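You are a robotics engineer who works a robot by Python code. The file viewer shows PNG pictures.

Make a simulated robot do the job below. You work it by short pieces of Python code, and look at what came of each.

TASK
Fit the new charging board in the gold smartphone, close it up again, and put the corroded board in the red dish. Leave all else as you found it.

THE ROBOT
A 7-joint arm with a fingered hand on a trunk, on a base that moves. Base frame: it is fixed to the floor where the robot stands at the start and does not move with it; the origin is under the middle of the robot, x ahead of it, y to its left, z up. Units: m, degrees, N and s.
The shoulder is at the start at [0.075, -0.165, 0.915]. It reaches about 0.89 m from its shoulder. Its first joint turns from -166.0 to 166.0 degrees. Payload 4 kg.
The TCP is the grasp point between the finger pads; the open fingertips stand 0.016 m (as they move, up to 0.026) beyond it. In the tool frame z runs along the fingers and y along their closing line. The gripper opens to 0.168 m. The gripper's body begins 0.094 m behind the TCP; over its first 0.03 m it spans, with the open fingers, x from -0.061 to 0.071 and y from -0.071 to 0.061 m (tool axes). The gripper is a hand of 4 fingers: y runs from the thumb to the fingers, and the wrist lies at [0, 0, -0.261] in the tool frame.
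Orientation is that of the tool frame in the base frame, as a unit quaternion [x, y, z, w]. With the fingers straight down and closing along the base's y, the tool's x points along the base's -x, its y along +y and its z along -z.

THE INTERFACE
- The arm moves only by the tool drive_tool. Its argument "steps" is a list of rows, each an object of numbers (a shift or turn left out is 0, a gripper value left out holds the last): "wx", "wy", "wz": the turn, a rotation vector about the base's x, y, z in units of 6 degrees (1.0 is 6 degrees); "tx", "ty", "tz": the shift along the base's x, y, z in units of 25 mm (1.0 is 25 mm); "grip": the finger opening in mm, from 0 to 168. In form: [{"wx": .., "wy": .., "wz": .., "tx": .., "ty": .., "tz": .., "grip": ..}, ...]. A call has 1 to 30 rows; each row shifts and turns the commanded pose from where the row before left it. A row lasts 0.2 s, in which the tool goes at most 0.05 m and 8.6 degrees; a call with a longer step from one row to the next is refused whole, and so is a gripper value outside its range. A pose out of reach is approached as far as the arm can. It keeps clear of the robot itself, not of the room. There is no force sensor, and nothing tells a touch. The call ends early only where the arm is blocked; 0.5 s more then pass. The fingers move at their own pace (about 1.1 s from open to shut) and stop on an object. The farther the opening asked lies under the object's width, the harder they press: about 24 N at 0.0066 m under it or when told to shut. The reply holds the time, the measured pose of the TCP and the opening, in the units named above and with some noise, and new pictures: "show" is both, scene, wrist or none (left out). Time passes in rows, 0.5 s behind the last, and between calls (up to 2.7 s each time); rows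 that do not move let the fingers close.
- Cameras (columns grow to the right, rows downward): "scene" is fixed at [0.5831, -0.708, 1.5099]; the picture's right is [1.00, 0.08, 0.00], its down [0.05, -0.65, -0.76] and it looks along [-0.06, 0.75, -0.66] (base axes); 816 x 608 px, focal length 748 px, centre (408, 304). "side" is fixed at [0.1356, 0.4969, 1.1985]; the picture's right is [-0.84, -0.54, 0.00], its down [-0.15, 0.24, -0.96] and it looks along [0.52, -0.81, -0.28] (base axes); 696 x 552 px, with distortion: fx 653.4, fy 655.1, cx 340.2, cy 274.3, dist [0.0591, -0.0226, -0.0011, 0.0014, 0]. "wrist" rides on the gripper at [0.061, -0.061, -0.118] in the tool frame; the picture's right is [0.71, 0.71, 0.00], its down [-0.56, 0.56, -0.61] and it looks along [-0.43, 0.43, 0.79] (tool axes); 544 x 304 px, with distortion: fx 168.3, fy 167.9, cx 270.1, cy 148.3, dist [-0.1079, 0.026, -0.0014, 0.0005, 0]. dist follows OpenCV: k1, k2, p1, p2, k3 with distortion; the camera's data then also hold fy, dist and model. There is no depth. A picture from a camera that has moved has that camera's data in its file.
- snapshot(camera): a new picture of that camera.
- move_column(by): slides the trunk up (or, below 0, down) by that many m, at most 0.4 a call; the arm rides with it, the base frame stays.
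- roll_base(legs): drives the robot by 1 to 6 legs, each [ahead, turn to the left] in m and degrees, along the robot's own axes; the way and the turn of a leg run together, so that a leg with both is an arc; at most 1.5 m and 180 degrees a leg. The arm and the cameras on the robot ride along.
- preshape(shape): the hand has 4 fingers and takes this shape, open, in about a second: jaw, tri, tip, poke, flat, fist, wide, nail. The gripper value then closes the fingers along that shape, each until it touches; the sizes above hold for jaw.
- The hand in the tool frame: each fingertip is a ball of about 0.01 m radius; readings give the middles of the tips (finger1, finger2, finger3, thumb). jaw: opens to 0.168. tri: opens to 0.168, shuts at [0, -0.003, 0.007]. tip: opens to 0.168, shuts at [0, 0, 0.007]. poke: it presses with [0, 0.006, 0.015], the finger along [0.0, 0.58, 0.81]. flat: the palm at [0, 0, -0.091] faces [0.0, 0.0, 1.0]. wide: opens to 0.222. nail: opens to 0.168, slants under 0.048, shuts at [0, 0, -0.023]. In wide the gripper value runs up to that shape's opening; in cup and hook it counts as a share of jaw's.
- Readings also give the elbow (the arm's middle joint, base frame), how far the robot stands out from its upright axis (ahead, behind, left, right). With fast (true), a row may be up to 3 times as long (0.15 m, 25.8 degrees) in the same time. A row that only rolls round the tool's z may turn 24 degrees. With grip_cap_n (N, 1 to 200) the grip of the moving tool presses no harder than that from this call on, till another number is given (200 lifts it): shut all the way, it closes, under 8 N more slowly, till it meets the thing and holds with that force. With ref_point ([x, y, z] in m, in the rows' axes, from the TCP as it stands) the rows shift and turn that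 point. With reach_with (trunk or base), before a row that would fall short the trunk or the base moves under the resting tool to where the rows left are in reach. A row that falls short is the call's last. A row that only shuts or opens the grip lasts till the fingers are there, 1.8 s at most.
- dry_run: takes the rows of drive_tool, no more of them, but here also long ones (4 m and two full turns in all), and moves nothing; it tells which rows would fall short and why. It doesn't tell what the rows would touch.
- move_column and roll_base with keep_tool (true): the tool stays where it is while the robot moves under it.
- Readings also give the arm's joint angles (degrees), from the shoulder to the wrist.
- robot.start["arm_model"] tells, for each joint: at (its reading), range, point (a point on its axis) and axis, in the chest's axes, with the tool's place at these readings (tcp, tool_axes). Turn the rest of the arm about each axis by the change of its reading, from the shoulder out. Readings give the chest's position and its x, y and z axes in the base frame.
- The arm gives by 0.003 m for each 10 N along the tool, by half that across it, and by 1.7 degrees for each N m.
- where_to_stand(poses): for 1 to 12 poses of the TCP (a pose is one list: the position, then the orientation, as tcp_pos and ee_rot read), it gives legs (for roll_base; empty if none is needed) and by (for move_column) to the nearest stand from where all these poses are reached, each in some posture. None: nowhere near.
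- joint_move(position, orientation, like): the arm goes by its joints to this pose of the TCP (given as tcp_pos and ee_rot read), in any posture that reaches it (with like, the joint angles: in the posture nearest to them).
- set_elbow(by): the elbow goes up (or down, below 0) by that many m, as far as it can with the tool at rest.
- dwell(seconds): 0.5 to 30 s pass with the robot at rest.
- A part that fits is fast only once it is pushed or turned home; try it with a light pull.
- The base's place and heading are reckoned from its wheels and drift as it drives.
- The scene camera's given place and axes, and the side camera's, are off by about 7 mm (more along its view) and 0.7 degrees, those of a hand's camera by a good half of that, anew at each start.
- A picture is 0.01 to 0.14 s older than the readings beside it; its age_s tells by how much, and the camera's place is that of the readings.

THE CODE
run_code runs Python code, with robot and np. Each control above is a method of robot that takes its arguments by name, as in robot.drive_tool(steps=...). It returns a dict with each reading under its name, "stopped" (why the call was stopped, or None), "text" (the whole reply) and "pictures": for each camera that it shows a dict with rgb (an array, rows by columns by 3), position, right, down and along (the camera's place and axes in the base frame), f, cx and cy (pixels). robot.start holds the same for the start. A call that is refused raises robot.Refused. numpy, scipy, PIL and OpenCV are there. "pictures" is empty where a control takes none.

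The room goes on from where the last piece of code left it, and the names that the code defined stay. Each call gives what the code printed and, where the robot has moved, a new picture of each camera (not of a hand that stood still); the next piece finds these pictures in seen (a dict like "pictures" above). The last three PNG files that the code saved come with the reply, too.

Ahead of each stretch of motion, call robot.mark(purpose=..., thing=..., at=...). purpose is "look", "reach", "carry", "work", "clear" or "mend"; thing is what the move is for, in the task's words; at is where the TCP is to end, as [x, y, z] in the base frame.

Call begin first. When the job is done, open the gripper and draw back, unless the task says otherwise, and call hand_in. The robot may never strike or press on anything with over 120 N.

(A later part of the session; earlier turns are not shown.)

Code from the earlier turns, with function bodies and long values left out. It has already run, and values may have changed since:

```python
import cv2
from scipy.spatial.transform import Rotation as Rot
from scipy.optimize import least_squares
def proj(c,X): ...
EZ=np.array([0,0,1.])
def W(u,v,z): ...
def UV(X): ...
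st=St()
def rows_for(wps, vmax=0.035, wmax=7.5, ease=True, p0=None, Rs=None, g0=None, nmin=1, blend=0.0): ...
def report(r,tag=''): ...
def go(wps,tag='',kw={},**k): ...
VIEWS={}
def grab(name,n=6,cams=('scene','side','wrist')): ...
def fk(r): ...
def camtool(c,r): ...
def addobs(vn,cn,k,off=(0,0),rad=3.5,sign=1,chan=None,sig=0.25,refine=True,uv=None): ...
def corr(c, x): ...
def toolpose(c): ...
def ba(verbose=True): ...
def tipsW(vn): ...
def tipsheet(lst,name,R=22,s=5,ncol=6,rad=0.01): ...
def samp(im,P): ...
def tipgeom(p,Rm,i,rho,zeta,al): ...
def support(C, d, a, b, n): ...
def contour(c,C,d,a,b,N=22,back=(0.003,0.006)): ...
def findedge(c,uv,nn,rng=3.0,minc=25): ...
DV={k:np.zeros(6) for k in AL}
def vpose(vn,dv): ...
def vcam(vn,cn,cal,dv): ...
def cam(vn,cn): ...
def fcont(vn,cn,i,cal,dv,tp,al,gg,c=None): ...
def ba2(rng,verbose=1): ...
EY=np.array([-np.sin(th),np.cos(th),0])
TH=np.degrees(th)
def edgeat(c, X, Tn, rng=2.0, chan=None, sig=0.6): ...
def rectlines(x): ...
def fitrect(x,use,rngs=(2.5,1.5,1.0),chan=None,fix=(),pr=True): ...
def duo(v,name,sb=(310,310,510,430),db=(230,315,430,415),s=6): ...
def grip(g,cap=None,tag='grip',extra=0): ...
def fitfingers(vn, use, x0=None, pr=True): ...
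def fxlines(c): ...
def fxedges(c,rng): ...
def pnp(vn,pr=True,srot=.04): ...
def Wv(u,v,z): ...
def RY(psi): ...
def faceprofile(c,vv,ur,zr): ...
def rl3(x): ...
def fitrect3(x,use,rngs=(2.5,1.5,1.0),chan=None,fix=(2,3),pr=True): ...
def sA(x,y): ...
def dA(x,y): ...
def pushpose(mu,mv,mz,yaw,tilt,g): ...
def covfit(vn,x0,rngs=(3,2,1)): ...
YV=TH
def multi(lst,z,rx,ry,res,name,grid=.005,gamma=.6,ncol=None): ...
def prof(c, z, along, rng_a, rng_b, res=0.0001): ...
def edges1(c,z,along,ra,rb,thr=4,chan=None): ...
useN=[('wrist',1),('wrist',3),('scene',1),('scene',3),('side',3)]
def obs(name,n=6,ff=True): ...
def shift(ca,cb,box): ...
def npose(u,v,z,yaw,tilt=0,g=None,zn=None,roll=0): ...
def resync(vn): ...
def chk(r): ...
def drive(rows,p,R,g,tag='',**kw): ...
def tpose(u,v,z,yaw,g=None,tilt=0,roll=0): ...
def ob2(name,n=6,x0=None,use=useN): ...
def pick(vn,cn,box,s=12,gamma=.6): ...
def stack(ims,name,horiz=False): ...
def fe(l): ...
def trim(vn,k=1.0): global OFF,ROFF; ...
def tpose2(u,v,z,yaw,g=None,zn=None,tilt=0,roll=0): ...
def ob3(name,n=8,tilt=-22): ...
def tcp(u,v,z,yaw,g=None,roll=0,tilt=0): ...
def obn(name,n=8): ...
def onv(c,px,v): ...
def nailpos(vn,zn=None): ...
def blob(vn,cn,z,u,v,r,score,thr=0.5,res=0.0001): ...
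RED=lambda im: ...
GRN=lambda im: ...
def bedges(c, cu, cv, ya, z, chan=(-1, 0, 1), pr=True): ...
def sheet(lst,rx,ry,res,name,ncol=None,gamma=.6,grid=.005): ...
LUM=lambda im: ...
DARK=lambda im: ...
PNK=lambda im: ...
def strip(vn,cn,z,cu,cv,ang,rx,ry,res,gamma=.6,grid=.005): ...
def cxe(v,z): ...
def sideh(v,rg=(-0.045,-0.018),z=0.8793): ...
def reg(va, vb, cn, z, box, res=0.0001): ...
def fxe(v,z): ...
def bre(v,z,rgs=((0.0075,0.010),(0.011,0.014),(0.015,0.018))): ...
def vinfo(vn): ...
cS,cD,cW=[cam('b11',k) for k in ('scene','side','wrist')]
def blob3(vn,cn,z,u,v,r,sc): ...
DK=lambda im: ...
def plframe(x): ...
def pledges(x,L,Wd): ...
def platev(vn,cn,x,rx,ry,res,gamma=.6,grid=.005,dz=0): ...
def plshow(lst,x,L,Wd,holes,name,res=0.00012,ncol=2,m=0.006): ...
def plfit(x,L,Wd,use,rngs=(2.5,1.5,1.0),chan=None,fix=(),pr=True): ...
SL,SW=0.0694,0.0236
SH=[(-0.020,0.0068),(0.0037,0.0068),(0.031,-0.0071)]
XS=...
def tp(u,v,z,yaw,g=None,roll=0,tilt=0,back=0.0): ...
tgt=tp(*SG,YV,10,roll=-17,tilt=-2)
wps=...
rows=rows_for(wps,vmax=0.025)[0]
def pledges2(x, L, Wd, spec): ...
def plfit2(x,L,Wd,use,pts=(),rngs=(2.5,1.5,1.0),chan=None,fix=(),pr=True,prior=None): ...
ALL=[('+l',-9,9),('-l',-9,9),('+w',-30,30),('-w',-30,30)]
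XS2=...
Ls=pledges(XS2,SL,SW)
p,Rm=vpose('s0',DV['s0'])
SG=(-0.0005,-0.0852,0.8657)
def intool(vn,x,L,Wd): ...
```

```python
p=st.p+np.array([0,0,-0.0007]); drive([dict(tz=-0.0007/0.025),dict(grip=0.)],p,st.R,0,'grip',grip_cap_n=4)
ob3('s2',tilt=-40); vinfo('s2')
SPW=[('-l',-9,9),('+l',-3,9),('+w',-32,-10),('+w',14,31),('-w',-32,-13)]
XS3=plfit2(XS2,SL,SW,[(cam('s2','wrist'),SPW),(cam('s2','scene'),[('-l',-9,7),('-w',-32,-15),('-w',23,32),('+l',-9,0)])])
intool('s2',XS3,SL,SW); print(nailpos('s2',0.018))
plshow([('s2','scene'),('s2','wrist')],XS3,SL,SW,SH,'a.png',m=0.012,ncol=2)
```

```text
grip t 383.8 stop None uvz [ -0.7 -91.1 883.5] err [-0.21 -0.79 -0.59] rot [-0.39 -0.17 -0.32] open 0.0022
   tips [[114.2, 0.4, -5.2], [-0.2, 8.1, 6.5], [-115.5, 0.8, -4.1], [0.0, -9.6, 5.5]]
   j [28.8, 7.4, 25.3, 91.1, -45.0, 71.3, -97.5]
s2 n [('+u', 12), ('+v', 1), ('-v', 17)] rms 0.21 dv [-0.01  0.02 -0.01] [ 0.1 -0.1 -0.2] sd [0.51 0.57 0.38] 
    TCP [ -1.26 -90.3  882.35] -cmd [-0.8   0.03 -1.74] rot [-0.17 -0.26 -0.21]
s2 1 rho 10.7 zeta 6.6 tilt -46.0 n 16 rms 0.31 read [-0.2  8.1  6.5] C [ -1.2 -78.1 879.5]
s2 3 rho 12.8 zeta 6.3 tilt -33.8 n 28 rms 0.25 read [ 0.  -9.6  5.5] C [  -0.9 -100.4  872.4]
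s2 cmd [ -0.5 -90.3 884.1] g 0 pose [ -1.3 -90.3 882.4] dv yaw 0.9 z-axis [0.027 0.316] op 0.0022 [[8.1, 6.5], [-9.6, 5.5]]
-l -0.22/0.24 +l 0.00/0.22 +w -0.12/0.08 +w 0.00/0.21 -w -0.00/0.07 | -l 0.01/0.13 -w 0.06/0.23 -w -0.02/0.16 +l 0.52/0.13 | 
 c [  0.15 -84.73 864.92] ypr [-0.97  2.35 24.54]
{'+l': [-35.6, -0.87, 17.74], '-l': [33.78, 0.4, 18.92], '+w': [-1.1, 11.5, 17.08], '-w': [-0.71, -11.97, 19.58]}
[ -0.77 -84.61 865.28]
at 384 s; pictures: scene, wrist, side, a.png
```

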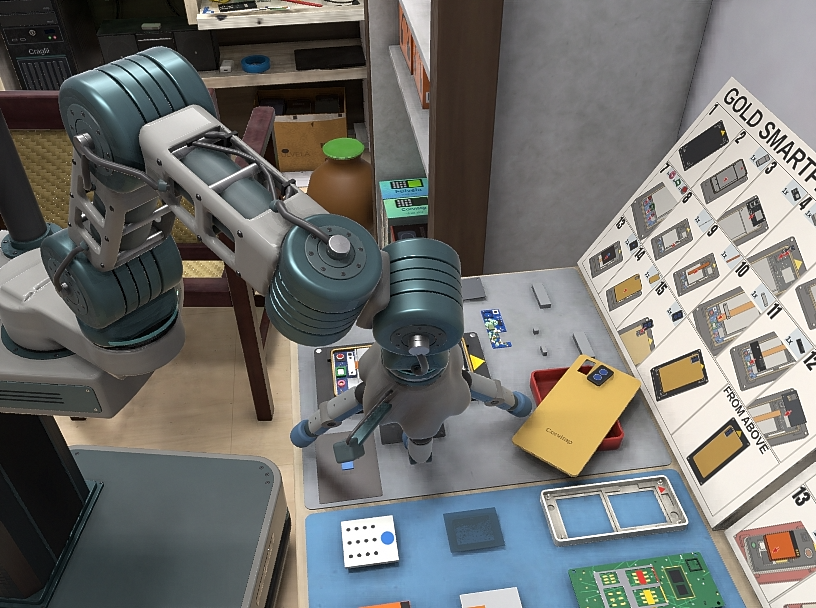

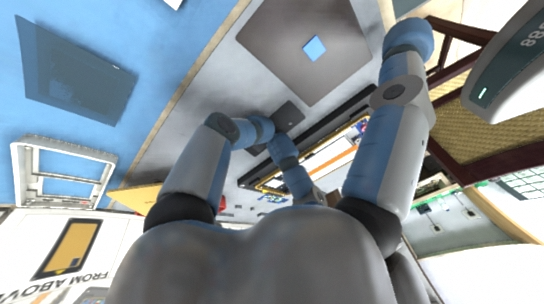

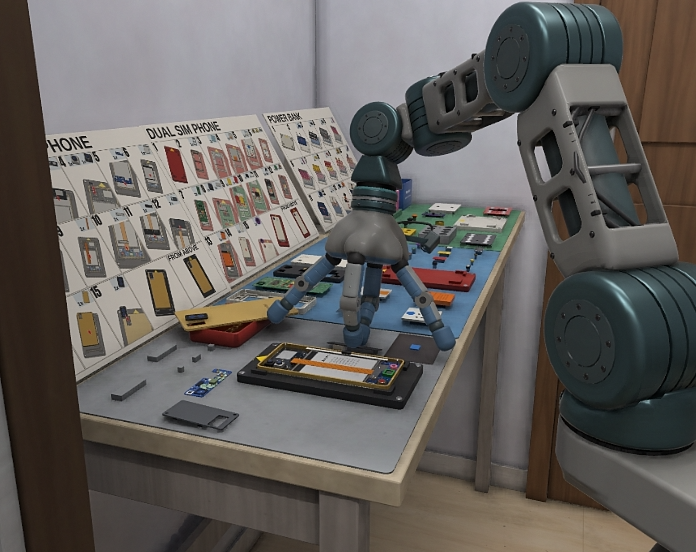

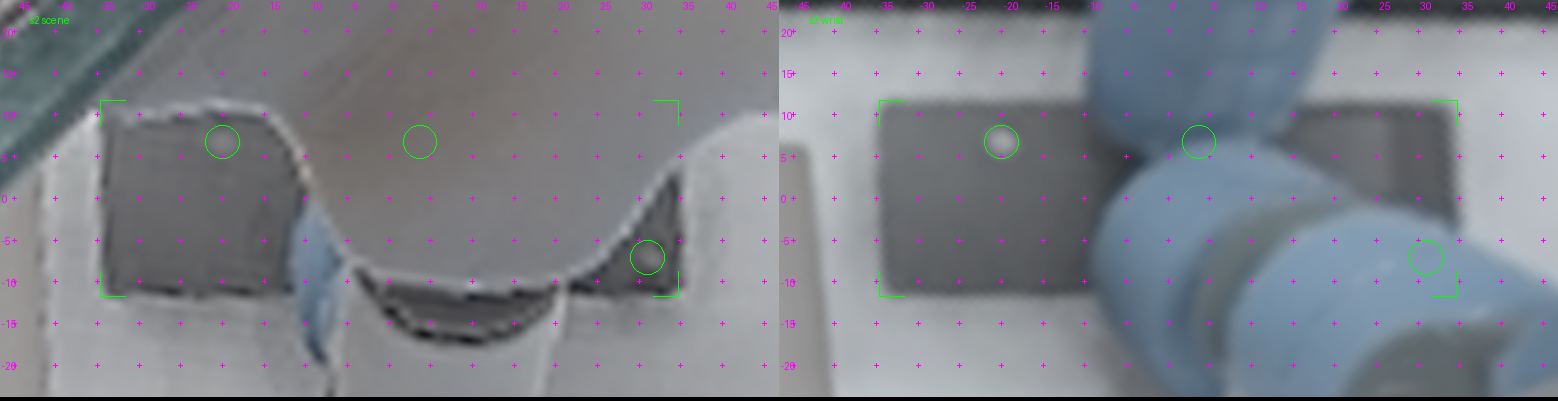

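```python
robot.mark(purpose='mend',thing='loudspeaker plate',at=[float(a) for a in tp(*SG,YV,None,roll=-15.5,tilt=-1.8)[0]])
a=tp(*SG,YV+0.4,None,roll=-18.5,tilt=-1.8,back=0.003)
go([a],'up',vmax=0.004)
SG=(-0.0005,-0.0848,0.8652)
go([tp(*SG,YV+0.4,9,roll=-15.5,tilt=-1.5,back=0.004)],'open',vmax=0.004,nmin=3)
ob3('s3',tilt=-40); vinfo('s3')
XS3=plfit2(XS2,SL,SW,[(cam('s3','wrist'),SPW),(cam('s3','scene'),[('-l',-9,7),('-w',-32,-15),('-w',23,32),('+l',-9,0)])],prior=[1e-2,1e-2,1e-4,.1,.002,.002])
intool('s3',XS3,SL,SW); print(nailpos('s3',0.018))
plshow([('s3','scene'),('s3','wrist')],XS3,SL,SW,SH,'a.png',m=0.012,ncol=2)
```

```text
up t 384.5 stop None uvz [  0.4 -90.6 886.9] err [ 0.9   0.65 -0.73] rot [-0.39 -0.19 -0.2 ] open 0.0015
   tips [[107.0, 0.1, 0.5], [-0.2, 8.1, 6.5], [-107.1, -0.6, -0.7], [0.0, -9.6, 5.5]]
   j [28.7, 7.7, 25.4, 90.3, -46.5, 71.9, -96.2]
open t 385.5 stop None uvz [ -2.1 -90.9 886.7] err [-1.58 -0.81 -1.72] rot [-0.28  0.01 -0.36] open 0.0085
   tips [[123.6, -0.6, -12.2], [-0.2, 14.0, 7.8], [-123.2, -0.3, -12.2], [-0.4, -12.7, 7.6]]
   j [28.4, 5.4, 21.8, 94.1, -37.3, 71.0, -102.3]
s3 n [('+u', 11), ('+v', 2), ('-v', 15)] rms 0.11 dv [-0.01  0.01 -0.01] [ 0.  -0.6 -1.1] sd [0.49 0.53 0.39] 
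    TCP [ -0.81 -89.52 886.22] -cmd [-0.33  0.58 -2.2 ] rot [-0.21 -0.1  -0.4 ]
s3 1 rho 17.4 zeta 7.8 tilt -34.8 n 22 rms 0.43 read [-0.2 14.   7.8] C [ -0.8 -70.7 883.3]
s3 3 rho 16.0 zeta 7.6 tilt -52.9 n 42 rms 0.24 read [ -0.4 -12.7   7.6] C [  -0.5 -103.   874.6]
s3 cmd [ -0.5 -90.1 888.4] g 9 pose [ -0.8 -89.5 886.2] dv yaw 0.5 z-axis [0.021 0.266] op 0.0085 [[14.0, 7.8], [-12.7, 7.6]]
-l 0.12/0.09 +l -0.20/0.08 +w -0.12/0.07 +w 0.00/0.07 -w 0.00/0.09 | -l -0.00/0.12 -w 0.13/0.16 -w 0.13/0.13 +l 0.12/0.15 | 
 c [ -0.4  -86.96 866.79] ypr [-0.9   0.64 21.71]
{'+l': [-34.67, -3.41, 19.62], '-l': [34.72, -1.98, 19.19], '+w': [-0.22, 9.03, 18.12], '-w': [0.27, -14.43, 20.7]}
[ -0.43 -84.73 868.87]
at 385 s; pictures: scene, wrist, side, a.png
```

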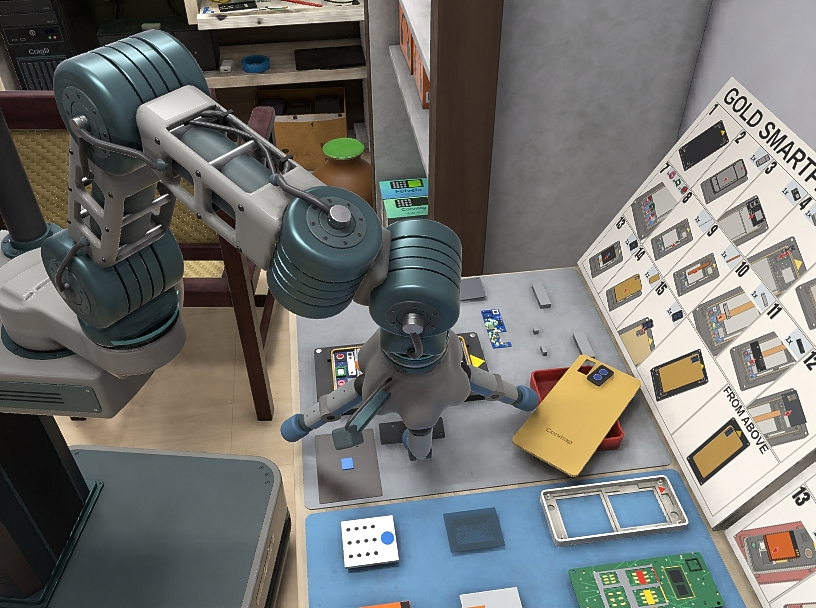

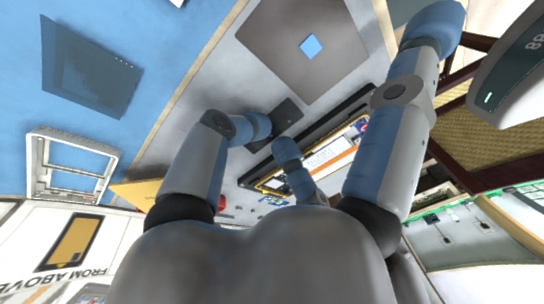

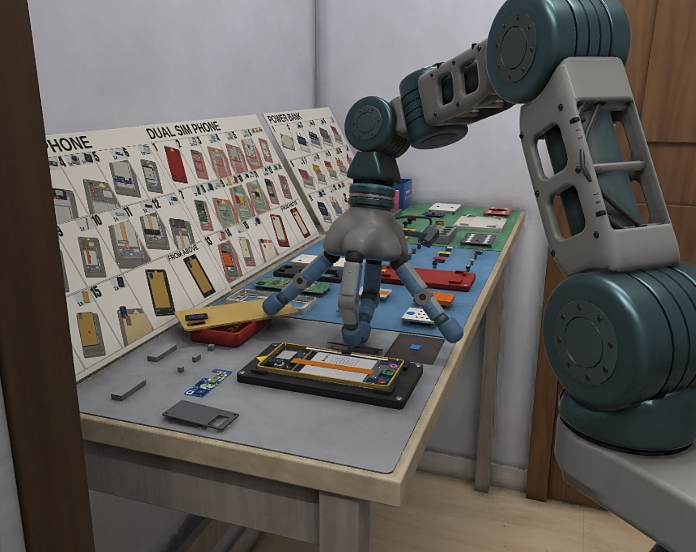

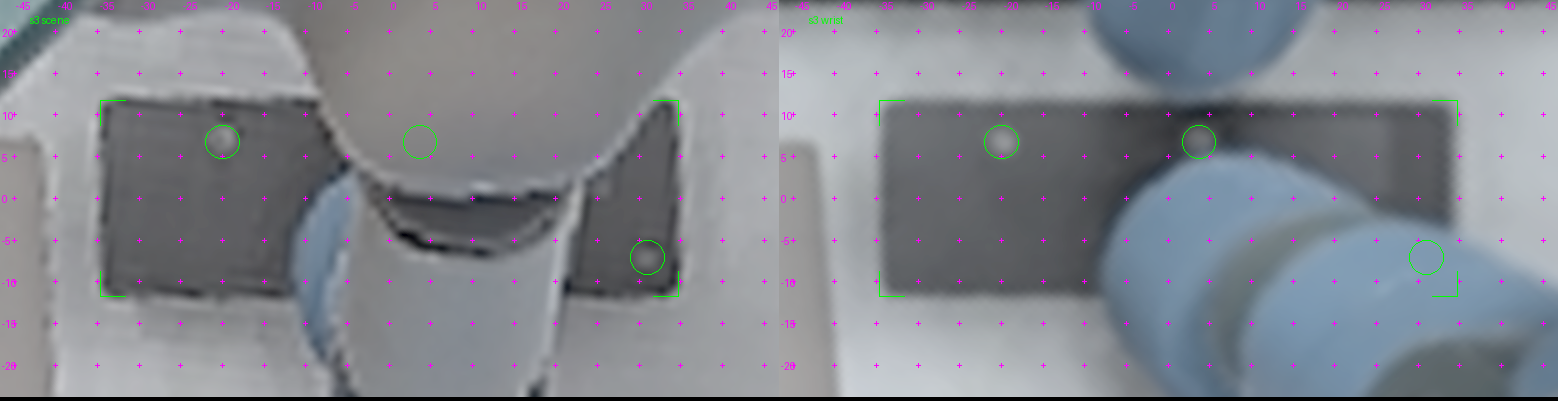

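```python
trim('s3',0.5)
SG=(-0.0004,-0.0873,0.8645)
go([tp(*SG,YV-0.5,None,roll=-15.5,tilt=-1.2,back=0.0030)],'align',vmax=0.004)
ob3('s4',tilt=-40); vinfo('s4')
XS4=plfit2(XS3,SL,SW,[(cam('s4','wrist'),SPW),(cam('s4','scene'),[('-l',-9,7),('-w',-32,-15),('-w',23,32),('+l',-9,0)])],prior=[1e-2,1e-2,1e-4,.1,.002,.002])
intool('s4',XS4,SL,SW); print(nailpos('s4',0.018))
plshow([('s4','scene'),('s4','wrist')],XS4,SL,SW,SH,'a.png',m=0.012,ncol=2)
```

```text
OFF [0.43 0.   2.11] [0.21 0.1  0.4 ]
align t 386.1 stop None uvz [ -0.3 -92.5 885. ] err [ 0.16  0.36 -1.84] rot [-0.34 -0.16 -0.21] open 0.0094
   tips [[124.8, 0.2, -12.7], [-0.2, 14.0, 7.8], [-123.4, 0.8, -11.7], [0.0, -14.7, 7.2]]
   j [28.5, 5.5, 22.1, 93.9, -37.1, 70.8, -102.2]
s4 n [('+u', 12), ('+v', 1), ('-v', 16)] rms 0.14 dv [-0.   -0.01  0.  ] [ 0.4 -1.1 -1.3] sd [0.49 0.54 0.4 ] 
    TCP [ -1.5  -92.35 885.63] -cmd [-1.06  0.56 -1.22] rot [-0.24 -0.05 -0.32]
s4 1 rho 17.0 zeta 8.6 tilt -24.7 n 24 rms 0.32 read [-0.2 14.   7.8] C [ -1.3 -73.6 881.9]
s4 3 rho 16.8 zeta 7.3 tilt -50.1 n 44 rms 0.23 read [  0.  -14.7   7.2] C [  -1.4 -106.6  874.1]
s4 cmd [ -0.4 -92.9 886.8] g 9 pose [ -1.5 -92.3 885.6] dv yaw -0.1 z-axis [0.021 0.267] op 0.0094 [[14.0, 7.8], [-14.7, 7.2]]
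-l -0.03/0.09 +l -0.14/0.05 +w -0.25/0.09 +w 0.01/0.09 -w 0.12/0.08 | -l 0.10/0.13 -w 0.12/0.19 -w 0.14/0.11 +l 0.35/0.11 | 
 c [ -0.6  -86.99 866.76] ypr [-0.88  0.59 21.75]
{'+l': [-35.18, -0.23, 19.87], '-l': [34.21, 0.49, 19.38], '+w': [-0.62, 11.86, 18.34], '-w': [-0.35, -11.6, 20.91]}
[ -1.12 -87.54 868.28]
at 386 s; pictures: scene, wrist, side, a.png
```

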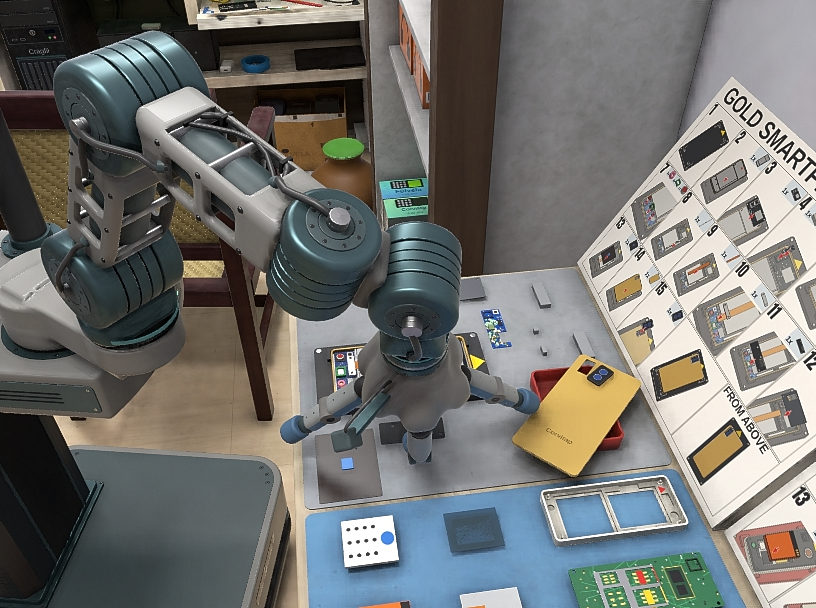

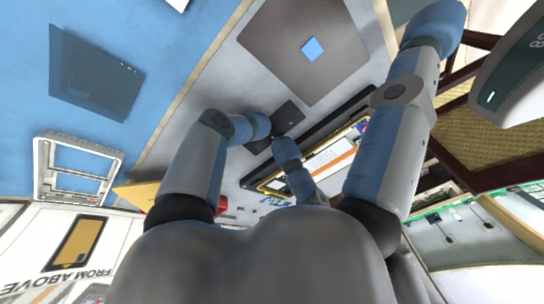

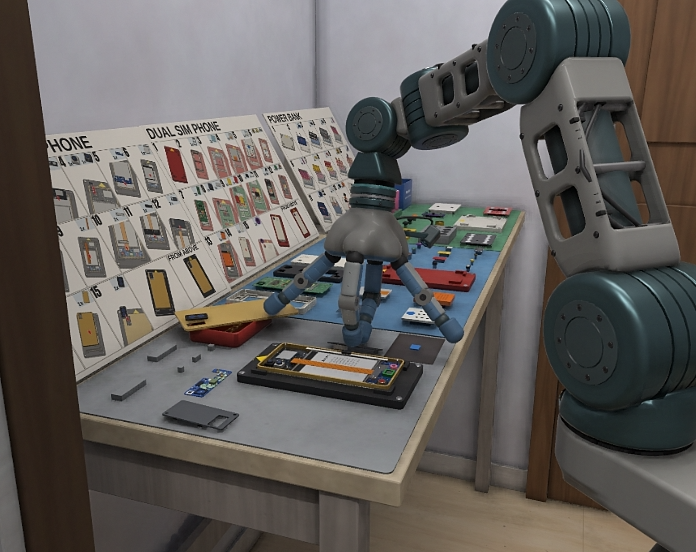

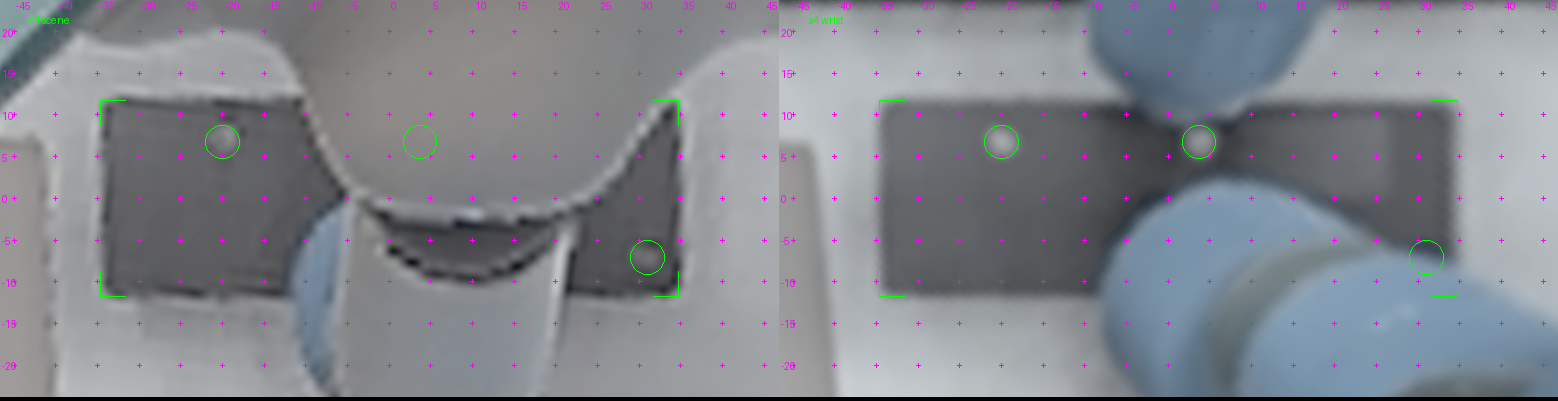

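```python
go([(st.p+EY*0.0016-EZ*0.0043,None,None)],'down',vmax=0.003)
ob3('s5',tilt=-40); vinfo('s5')
XS5=plfit2(XS4,SL,SW,[(cam('s5','wrist'),SPW),(cam('s5','scene'),[('-l',-9,7),('-w',-32,-15),('-w',23,32),('+l',-9,0)])],prior=[1e-2,1e-2,1e-4,.1,.002,.002])
intool('s5',XS5,SL,SW); print(nailpos('s5',0.018))
plshow([('s5','scene'),('s5','wrist')],XS5,SL,SW,SH,'a.png',m=0.012,ncol=2)
```

```text
down t 387.0 stop None uvz [ -1.1 -92.4 882.7] err [-0.62 -1.06  0.16] rot [-0.34 -0.16 -0.21] open 0.0095
   tips [[124.8, 0.2, -12.7], [-0.2, 14.0, 7.8], [-123.4, 0.8, -11.7], [0.0, -14.7, 7.2]]
   j [28.5, 5.2, 22.0, 94.6, -36.0, 70.2, -103.2]
s5 n [('+u', 12), ('+v', 1), ('-v', 16)] rms 0.16 dv [-0.01  0.01 -0.  ] [-0.1 -0.5 -1. ] sd [0.5  0.55 0.4 ] 
    TCP [ -1.31 -91.43 882.24] -cmd [-0.87 -0.12 -0.3 ] rot [-0.26 -0.24 -0.18]
s5 1 rho 16.8 zeta 8.0 tilt -31.0 n 24 rms 0.34 read [-0.2 14.   7.8] C [ -1.2 -73.1 879. ]
s5 3 rho 16.8 zeta 7.2 tilt -31.0 n 44 rms 0.29 read [  0.  -14.7   7.2] C [  -1.1 -105.7  870.9]
s5 cmd [ -0.4 -91.3 882.5] g 9 pose [ -1.3 -91.4 882.2] dv yaw 0.1 z-axis [0.023 0.266] op 0.0095 [[14.0, 7.8], [-14.7, 7.2]]
-l -0.50/0.21 +l 0.37/0.24 +w 0.51/0.11 +w 0.01/0.09 -w -0.12/0.08 | -l -0.00/0.13 -w -0.18/0.27 -w -0.37/0.43 +l 0.50/0.11 | 
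 c [ -0.78 -86.66 866.77] ypr [-0.09  0.73 21.71]
{'+l': [-34.86, 0.5, 16.57], '-l': [34.54, 0.47, 15.82], '+w': [-0.17, 12.21, 14.9], '-w': [-0.15, -11.24, 17.49]}
[ -0.89 -86.64 864.9 ]
at 387 s; pictures: scene, wrist, side, a.png
```

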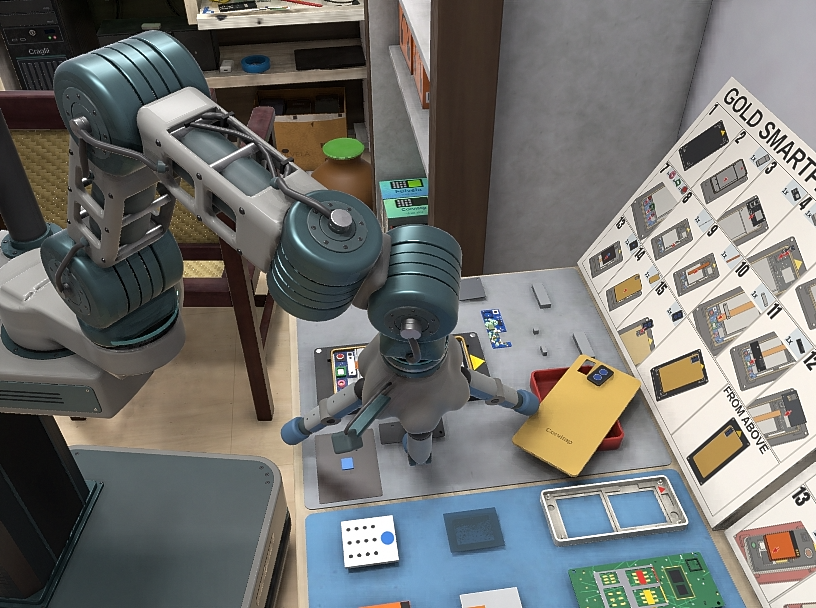

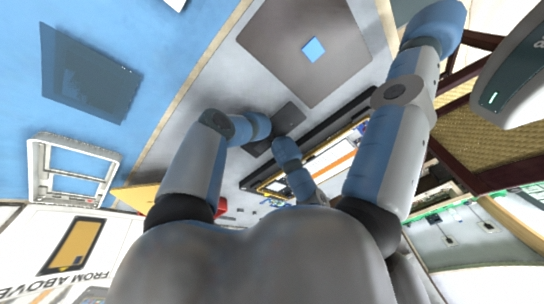

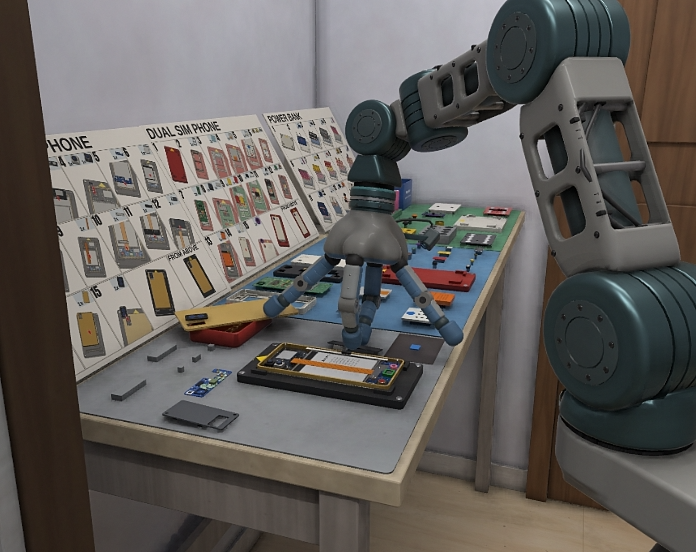

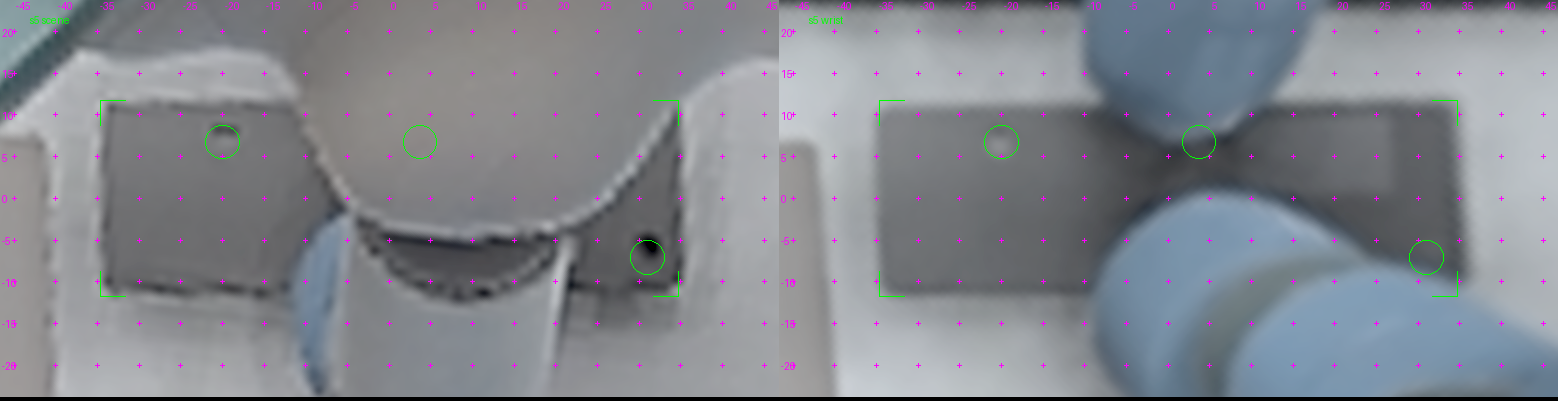

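```python
x=XS5.copy(); x[5]=np.radians(13); x[2]+=0.0008
XS5=plfit2(x,SL,SW,[(cam('s5','wrist'),SPW),(cam('s5','scene'),[('-l',-9,7),('-w',-32,-15),('-w',23,32),('+l',-9,0),('+w',-32,-15)])])
intool('s5',XS5,SL,SW)
plshow([('s5','scene'),('s5','wrist')],XS5,SL,SW,SH,'a.png',m=0.012,ncol=2)
ims=[]
for vn in ['s4','s5']:
    c=cam(vn,'side'); ctr=proj(c,W(0,-0.0845,0.868)[None])[0].astype(int)
    im=VIEWS[vn]['side']['f32'][ctr[1]-25:ctr[1]+25,ctr[0]-45:ctr[0]+45]
    ims.append(cv2.resize((255*(im/255.)**.6).astype(np.uint8),None,fx=8,fy=8,interpolation=cv2.INTER_CUBIC))
stack(ims,'b.png',True)
```

```text
-l -0.11/0.20 +l 0.02/0.20 +w -0.00/0.06 +w -0.00/0.08 -w 0.01/0.06 | -l 0.00/0.16 -w -0.06/0.28 -w -0.00/0.44 +l 0.51/0.11 +w -0.19/0.10 | 
 c [ -0.64 -85.99 866.06] ypr [-1.42  2.95 19.65]
{'+l': [-34.96, 0.53, 15.92], '-l': [34.4, 1.34, 18.19], '+w': [-0.39, 12.7, 16.19], '-w': [-0.17, -10.83, 17.92]}
at 387 s; pictures: a.png, b.png
```

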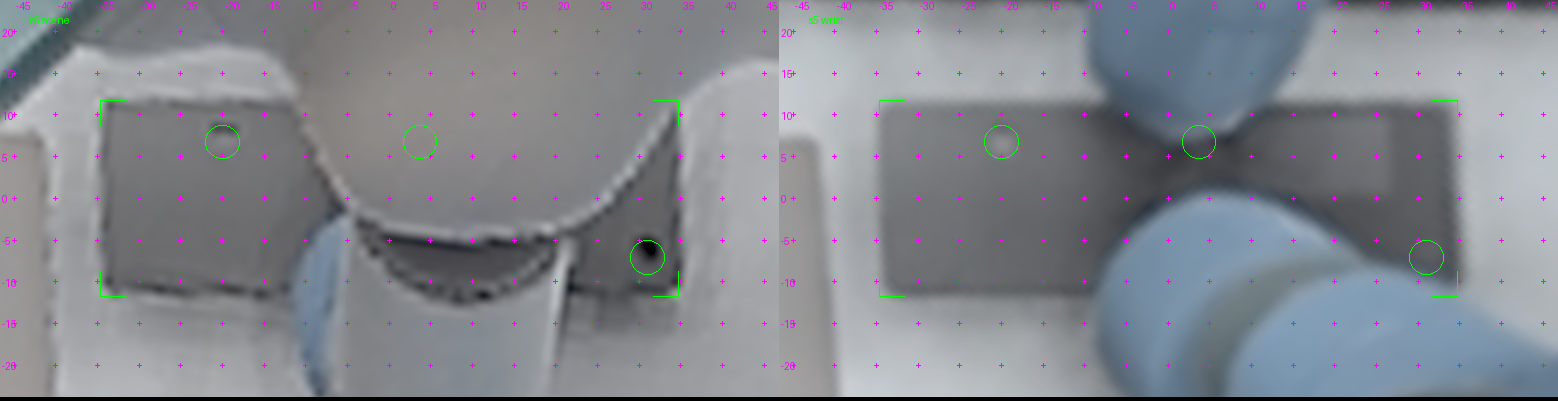

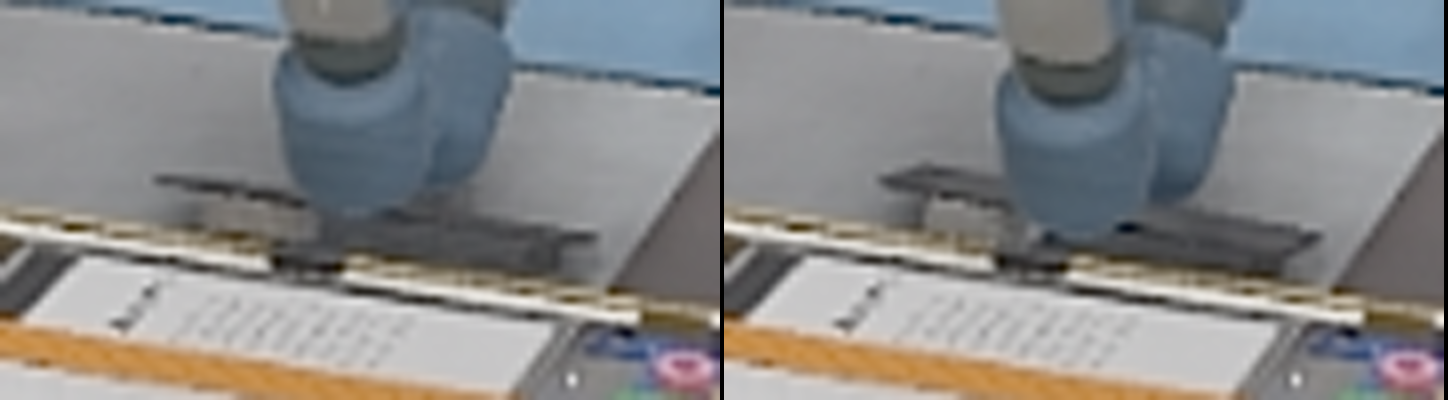

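```python
grip(0,4)
t=np.array(st.last['fingertips']); s=(t[1,1]-t[3,1])*1000; print('sum',s)
ob3('s6',tilt=-40); vinfo('s6')
if 23<s<26.5:
    robot.mark(purpose='carry',thing='loudspeaker plate',at=[float(a) for a in W(-0.0645,0,0.898)])
    go([(st.p+EZ*0.010,None,None)],'lift',vmax=0.005)
    ob3('s7',tilt=-40); vinfo('s7')
ims=[]
for vn in ['s6','s7']:
    if vn not in VIEWS: continue
    c=cam(vn,'side'); ctr=proj(c,W(0,-0.0845,0.872)[None])[0].astype(int)
    im=VIEWS[vn]['side']['f32'][ctr[1]-25:ctr[1]+25,ctr[0]-45:ctr[0]+45]
    ims.append(cv2.resize((255*(im/255.)**.6).astype(np.uint8),None,fx=8,fy=8,interpolation=cv2.INTER_CUBIC))
stack(ims,'b.png',True)
```

```text
grip t 387.8 stop None uvz [ -1.2 -92.5 882.9] err [-0.76 -1.24  0.36] rot [-0.34 -0.16 -0.21] open 0.0023
   tips [[123.7, -0.1, -12.5], [0.2, 12.6, 6.8], [-123.4, 0.8, -11.7], [0.0, -9.4, 7.9]]
   j [28.5, 5.2, 22.1, 94.5, -36.1, 70.2, -103.1]
sum 22.0
s6 n [('+u', 10), ('+v', 1), ('-v', 17)] rms 0.16 dv [-0.01  0.01 -0.  ] [-0.2 -0.4 -1. ] sd [0.51 0.55 0.4 ] 
    TCP [ -1.43 -91.4  882.55] -cmd [-0.99 -0.09  0.  ] rot [-0.22 -0.22 -0.21]
s6 1 rho 14.7 zeta 8.5 tilt -44.5 n 18 rms 0.23 read [ 0.2 12.6  6.8] C [ -1.2 -75.  878.2]
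s6 3 rho 13.0 zeta 7.8 tilt -48.3 n 38 rms 0.23 read [ 0.  -9.4  7.9] C [  -1.2 -101.9  871.6]
s6 cmd [ -0.4 -91.3 882.5] g 0 pose [ -1.4 -91.4 882.5] dv yaw 0.1 z-axis [0.023 0.266] op 0.0023 [[12.6, 6.8], [-9.4, 7.9]]
at 388 s; pictures: scene, wrist, side, b.png
```

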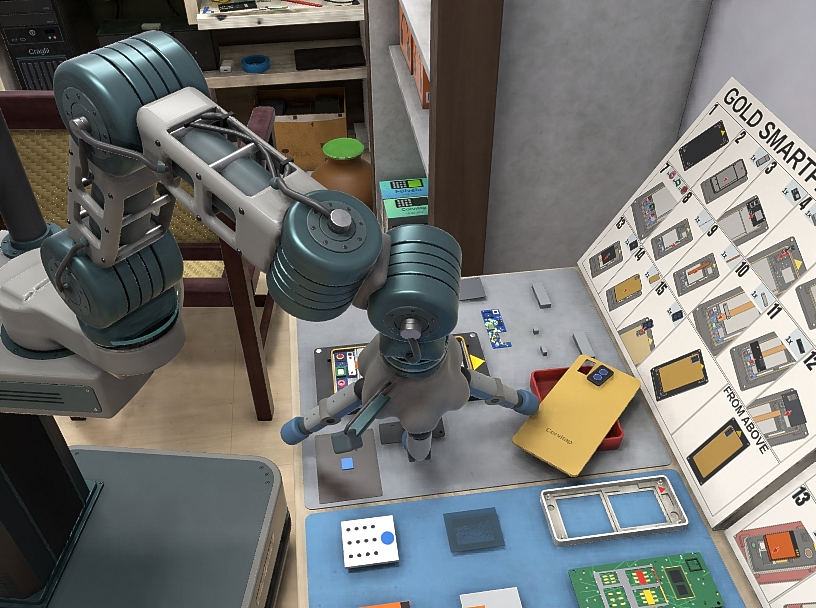

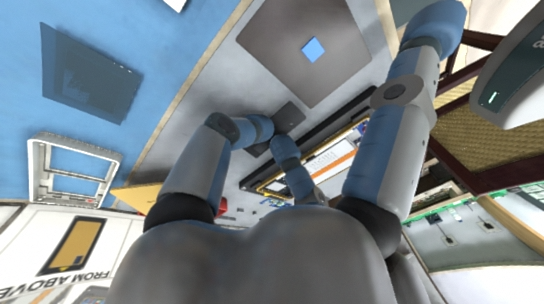

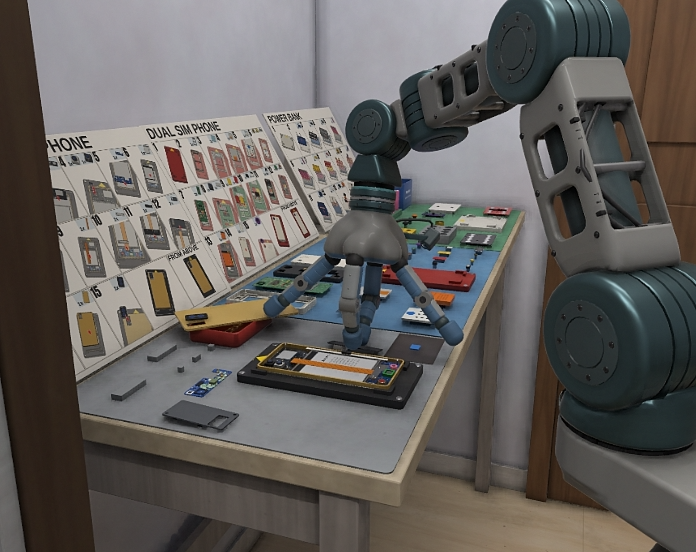

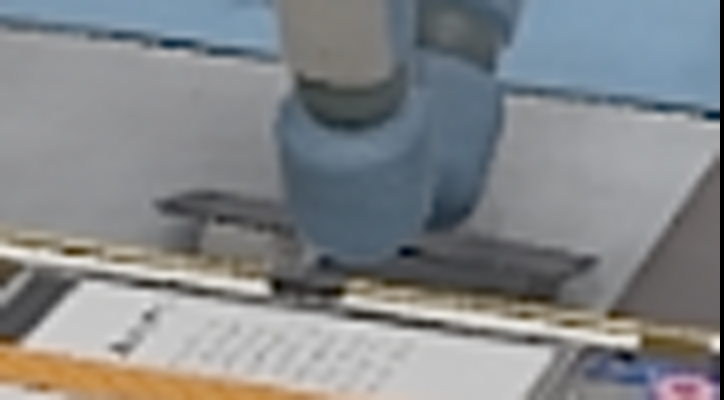

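```python
r=robot.dwell(seconds=0.5); report(r,'dwell')
ob3('s7',tilt=-40); vinfo('s7')
fitfingers('spk8',useN,x0=[0.0145,0.007,np.radians(-40)])
x=XS5.copy(); x[5]=np.radians(16)
XS7=plfit2(x,SL,SW,[(cam('s7','wrist'),SPW),(cam('s7','scene'),[('-l',-9,7),('-w',-32,-15),('-w',23,32),('+l',-9,0),('+w',-32,-15)]),(cam('s7','side'),[('+w',15,32),('-w',15,32),('+w',-32,-14),('-w',-32,-16)])])
intool('s7',XS7,SL,SW)
plshow([('s7','scene'),('s7','wrist')],XS7,SL,SW,SH,'a.png',m=0.012,ncol=2)
ims=[]
for vn in ['spk8','s5','s7']:
    im=VIEWS[vn]['wrist']['f32'][85:175,225:325]
    ims.append(cv2.resize((255*(im/255.)**.6).astype(np.uint8),None,fx=5,fy=5,interpolation=cv2.INTER_CUBIC))
stack(ims,'b.png',True)
```

```text
dwell t 388.3 stop None uvz [ -1.2 -92.3 882.6] err [-0.72 -1.04  0.06] rot [-0.23 -0.14 -0.21] open 0.0032
   tips [[114.8, 0.3, -4.5], [0.2, 11.0, 7.1], [-115.2, -0.3, -4.8], [-0.2, -10.9, 5.4]]
s7 n [('+u', 11), ('+v', 1), ('-v', 17)] rms 0.15 dv [-0.01  0.01 -0.01] [-0.1 -0.5 -1. ] sd [0.51 0.55 0.4 ] 
    TCP [ -1.45 -91.2  882.27] -cmd [-1.01  0.1  -0.27] rot [-0.2  -0.22 -0.21]
s7 1 rho 14.0 zeta 7.9 tilt -48.3 n 19 rms 0.24 read [ 0.2 11.   7.1] C [ -1.3 -75.6 878.4]
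s7 3 rho 13.1 zeta 7.3 tilt -49.0 n 39 rms 0.26 read [ -0.2 -10.9   5.4] C [  -1.3 -101.9  871.7]
s7 cmd [ -0.4 -91.3 882.5] g 0 pose [ -1.4 -91.2 882.3] dv yaw 0.1 z-axis [0.024 0.267] op 0.0032 [[11.0, 7.1], [-10.9, 5.4]]
spk8 1 rho 15.0 zeta 8.1 tilt -34.5 n 31 rms 0.26 read [ 0.3 11.7  6.2] C [-49.2  -1.9 897.9]
spk8 3 rho 14.5 zeta 7.5 tilt -32.7 n 46 rms 0.33 read [  0.1 -12.6   7.1] C [-78.8  -2.  898.3]
-l -0.12/0.08 +l -0.10/0.06 +w -0.09/0.08 +w -0.07/0.15 -w 0.17/0.08 | -l 0.27/0.14 -w 0.32/0.31 -w 0.48/0.32 +l 0.63/0.13 +w -0.37/0.15 | +w 0.09/0.62 -w 0.07/0.41 +w -0.18/0.08 -w 0.40/0.13 | 
 c [ -1.02 -87.15 867.58] ypr [ 0.03  2.   15.88]
{'+l': [-34.76, 0.28, 14.9], '-l': [34.63, -0.33, 15.59], '+w': [0.04, 11.78, 15.17], '-w': [-0.17, -11.82, 15.33]}
at 388 s; pictures: scene, wrist, side, a.png, b.png
```

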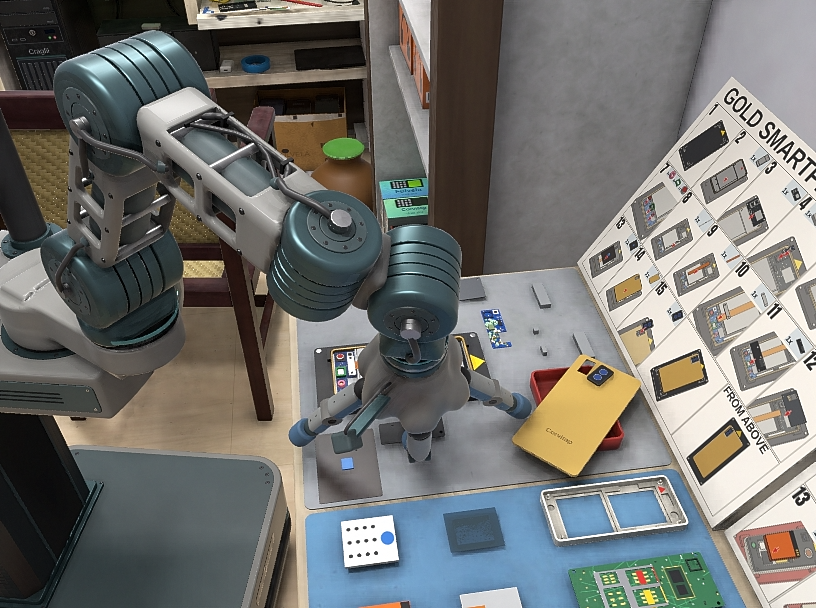

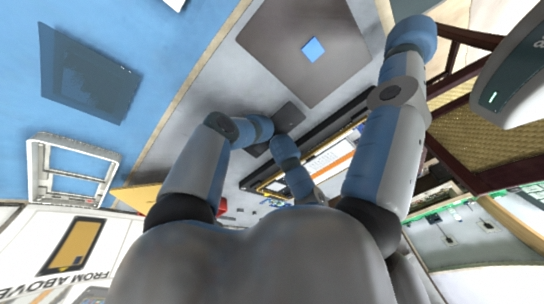

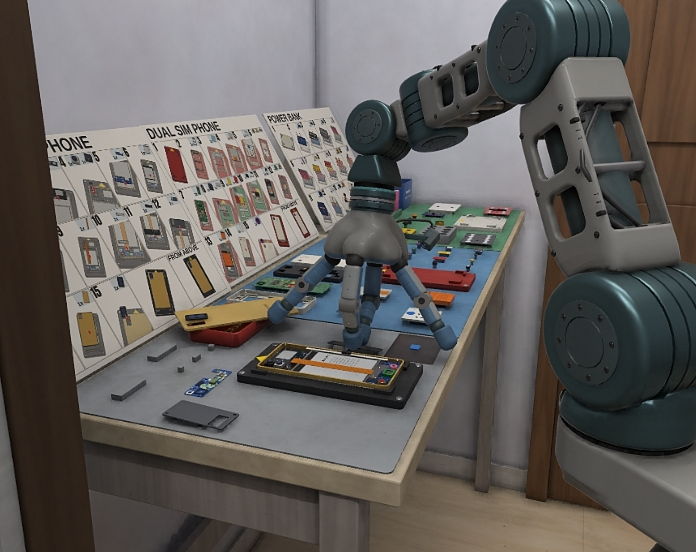

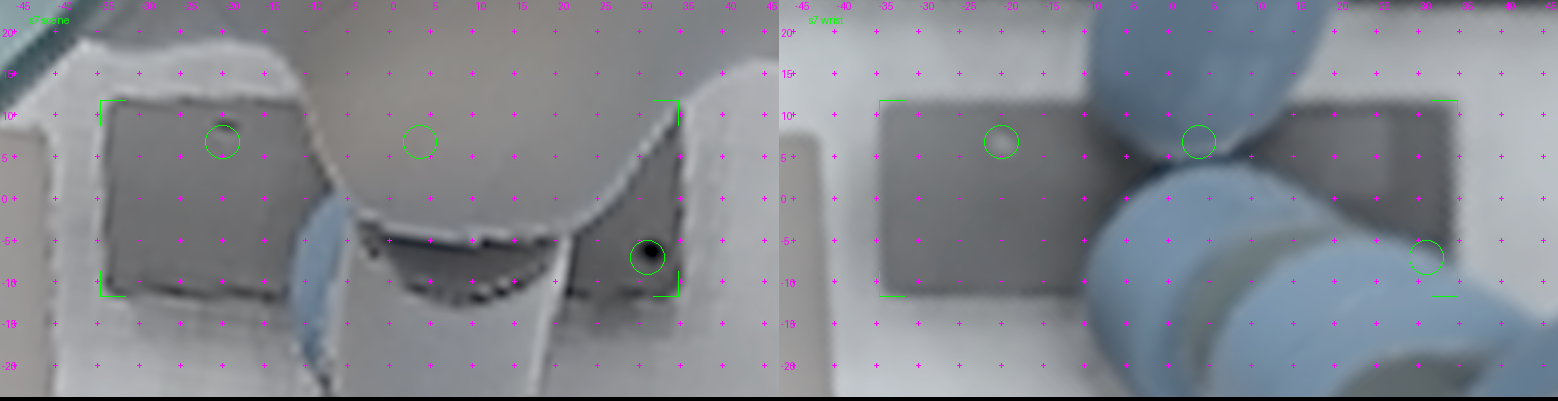

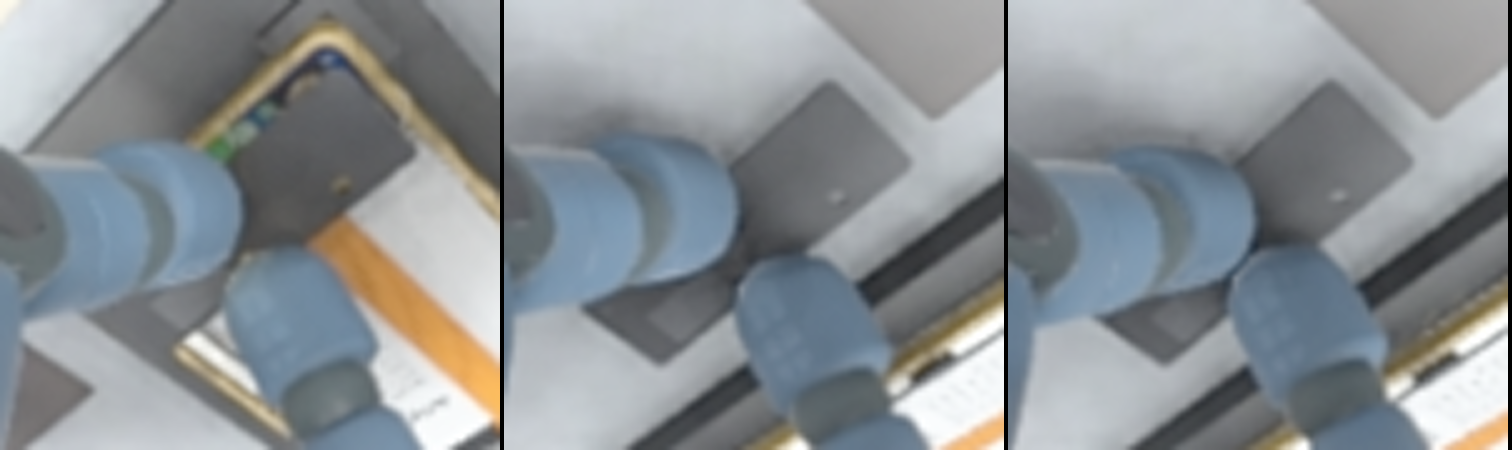

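```python
robot.mark(purpose='carry',thing='loudspeaker plate',at=[float(a) for a in W(-0.0645,0,0.898)])
go([(st.p+EZ*0.011,None,None)],'lift',vmax=0.005)
ob3('s8',tilt=-40); vinfo('s8')
def carryx(x,va,vb):
    # plate pose x at view va carried rigidly to view vb
    C,e1,e2,n=plframe(x); pa,Ra=vpose(va,DV[va]); pb,Rb=vpose(vb,DV[vb]); T=Rb@Ra.T
    C2=pb+T@(C-pa); M=T@np.c_[e1,e2,n]; y,p_,r_=Rot.from_matrix(M).as_euler('ZYX'); q=UV(C2)
    return np.array([q[0],q[1],q[2],y-np.radians(TH),-p_,r_])
x=carryx(XS7,'s7','s8'); print(np.round(x[:3]*1000,2),np.degrees(x[3:]))
plshow([('s8','scene'),('s8','wrist')],x,SL,SW,SH,'a.png',m=0.012,ncol=2)
c=cam('s8','side'); ctr=proj(c,W(0,-0.0845,0.876)[None])[0].astype(int)
im=VIEWS['s8']['side']['f32'][ctr[1]-25:ctr[1]+25,ctr[0]-45:ctr[0]+45]
stack([cv2.resize((255*(im/255.)**.6).astype(np.uint8),None,fx=8,fy=8,interpolation=cv2.INTER_CUBIC)],'b.png')
```

```text
lift t 389.6 stop None uvz [ -0.4 -91.3 891.1] err [ 0.04  0.02 -2.44] rot [-0.34 -0.16 -0.21] open 0.0034
   tips [[106.7, -0.1, -0.4], [-0.1, 8.5, 4.7], [-106.4, 0.0, 0.2], [0.4, -8.9, 6.5]]
   j [28.3, 5.9, 21.9, 92.9, -39.3, 71.9, -100.1]
s8 n [('+u', 11), ('+v', 1), ('-v', 15)] rms 0.13 dv [-0.01  0.   -0.01] [ 0.3 -0.9 -1. ] sd [0.49 0.53 0.41] 
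    TCP [  0.27 -90.08 892.04] -cmd [ 0.71  1.22 -1.5 ] rot [-0.25 -0.21 -0.17]
s8 1 rho 10.9 zeta 6.2 tilt -39.6 n 13 rms 0.27 read [-0.1  8.5  4.7] C [  0.4 -77.9 889. ]
s8 3 rho 11.6 zeta 6.7 tilt -41.6 n 32 rms 0.33 read [ 0.4 -8.9  6.5] C [  0.4 -99.5 882.5]
s8 cmd [ -0.4 -91.3 893.5] g 0 pose [  0.3 -90.1 892. ] dv yaw 0.1 z-axis [0.023 0.266] op 0.0034 [[8.5, 4.7], [-8.9, 6.5]]
[  0.69 -86.05 877.34] [ 0.0667  1.9717 15.8277]
at 390 s; pictures: scene, wrist, side, a.png, b.png
```

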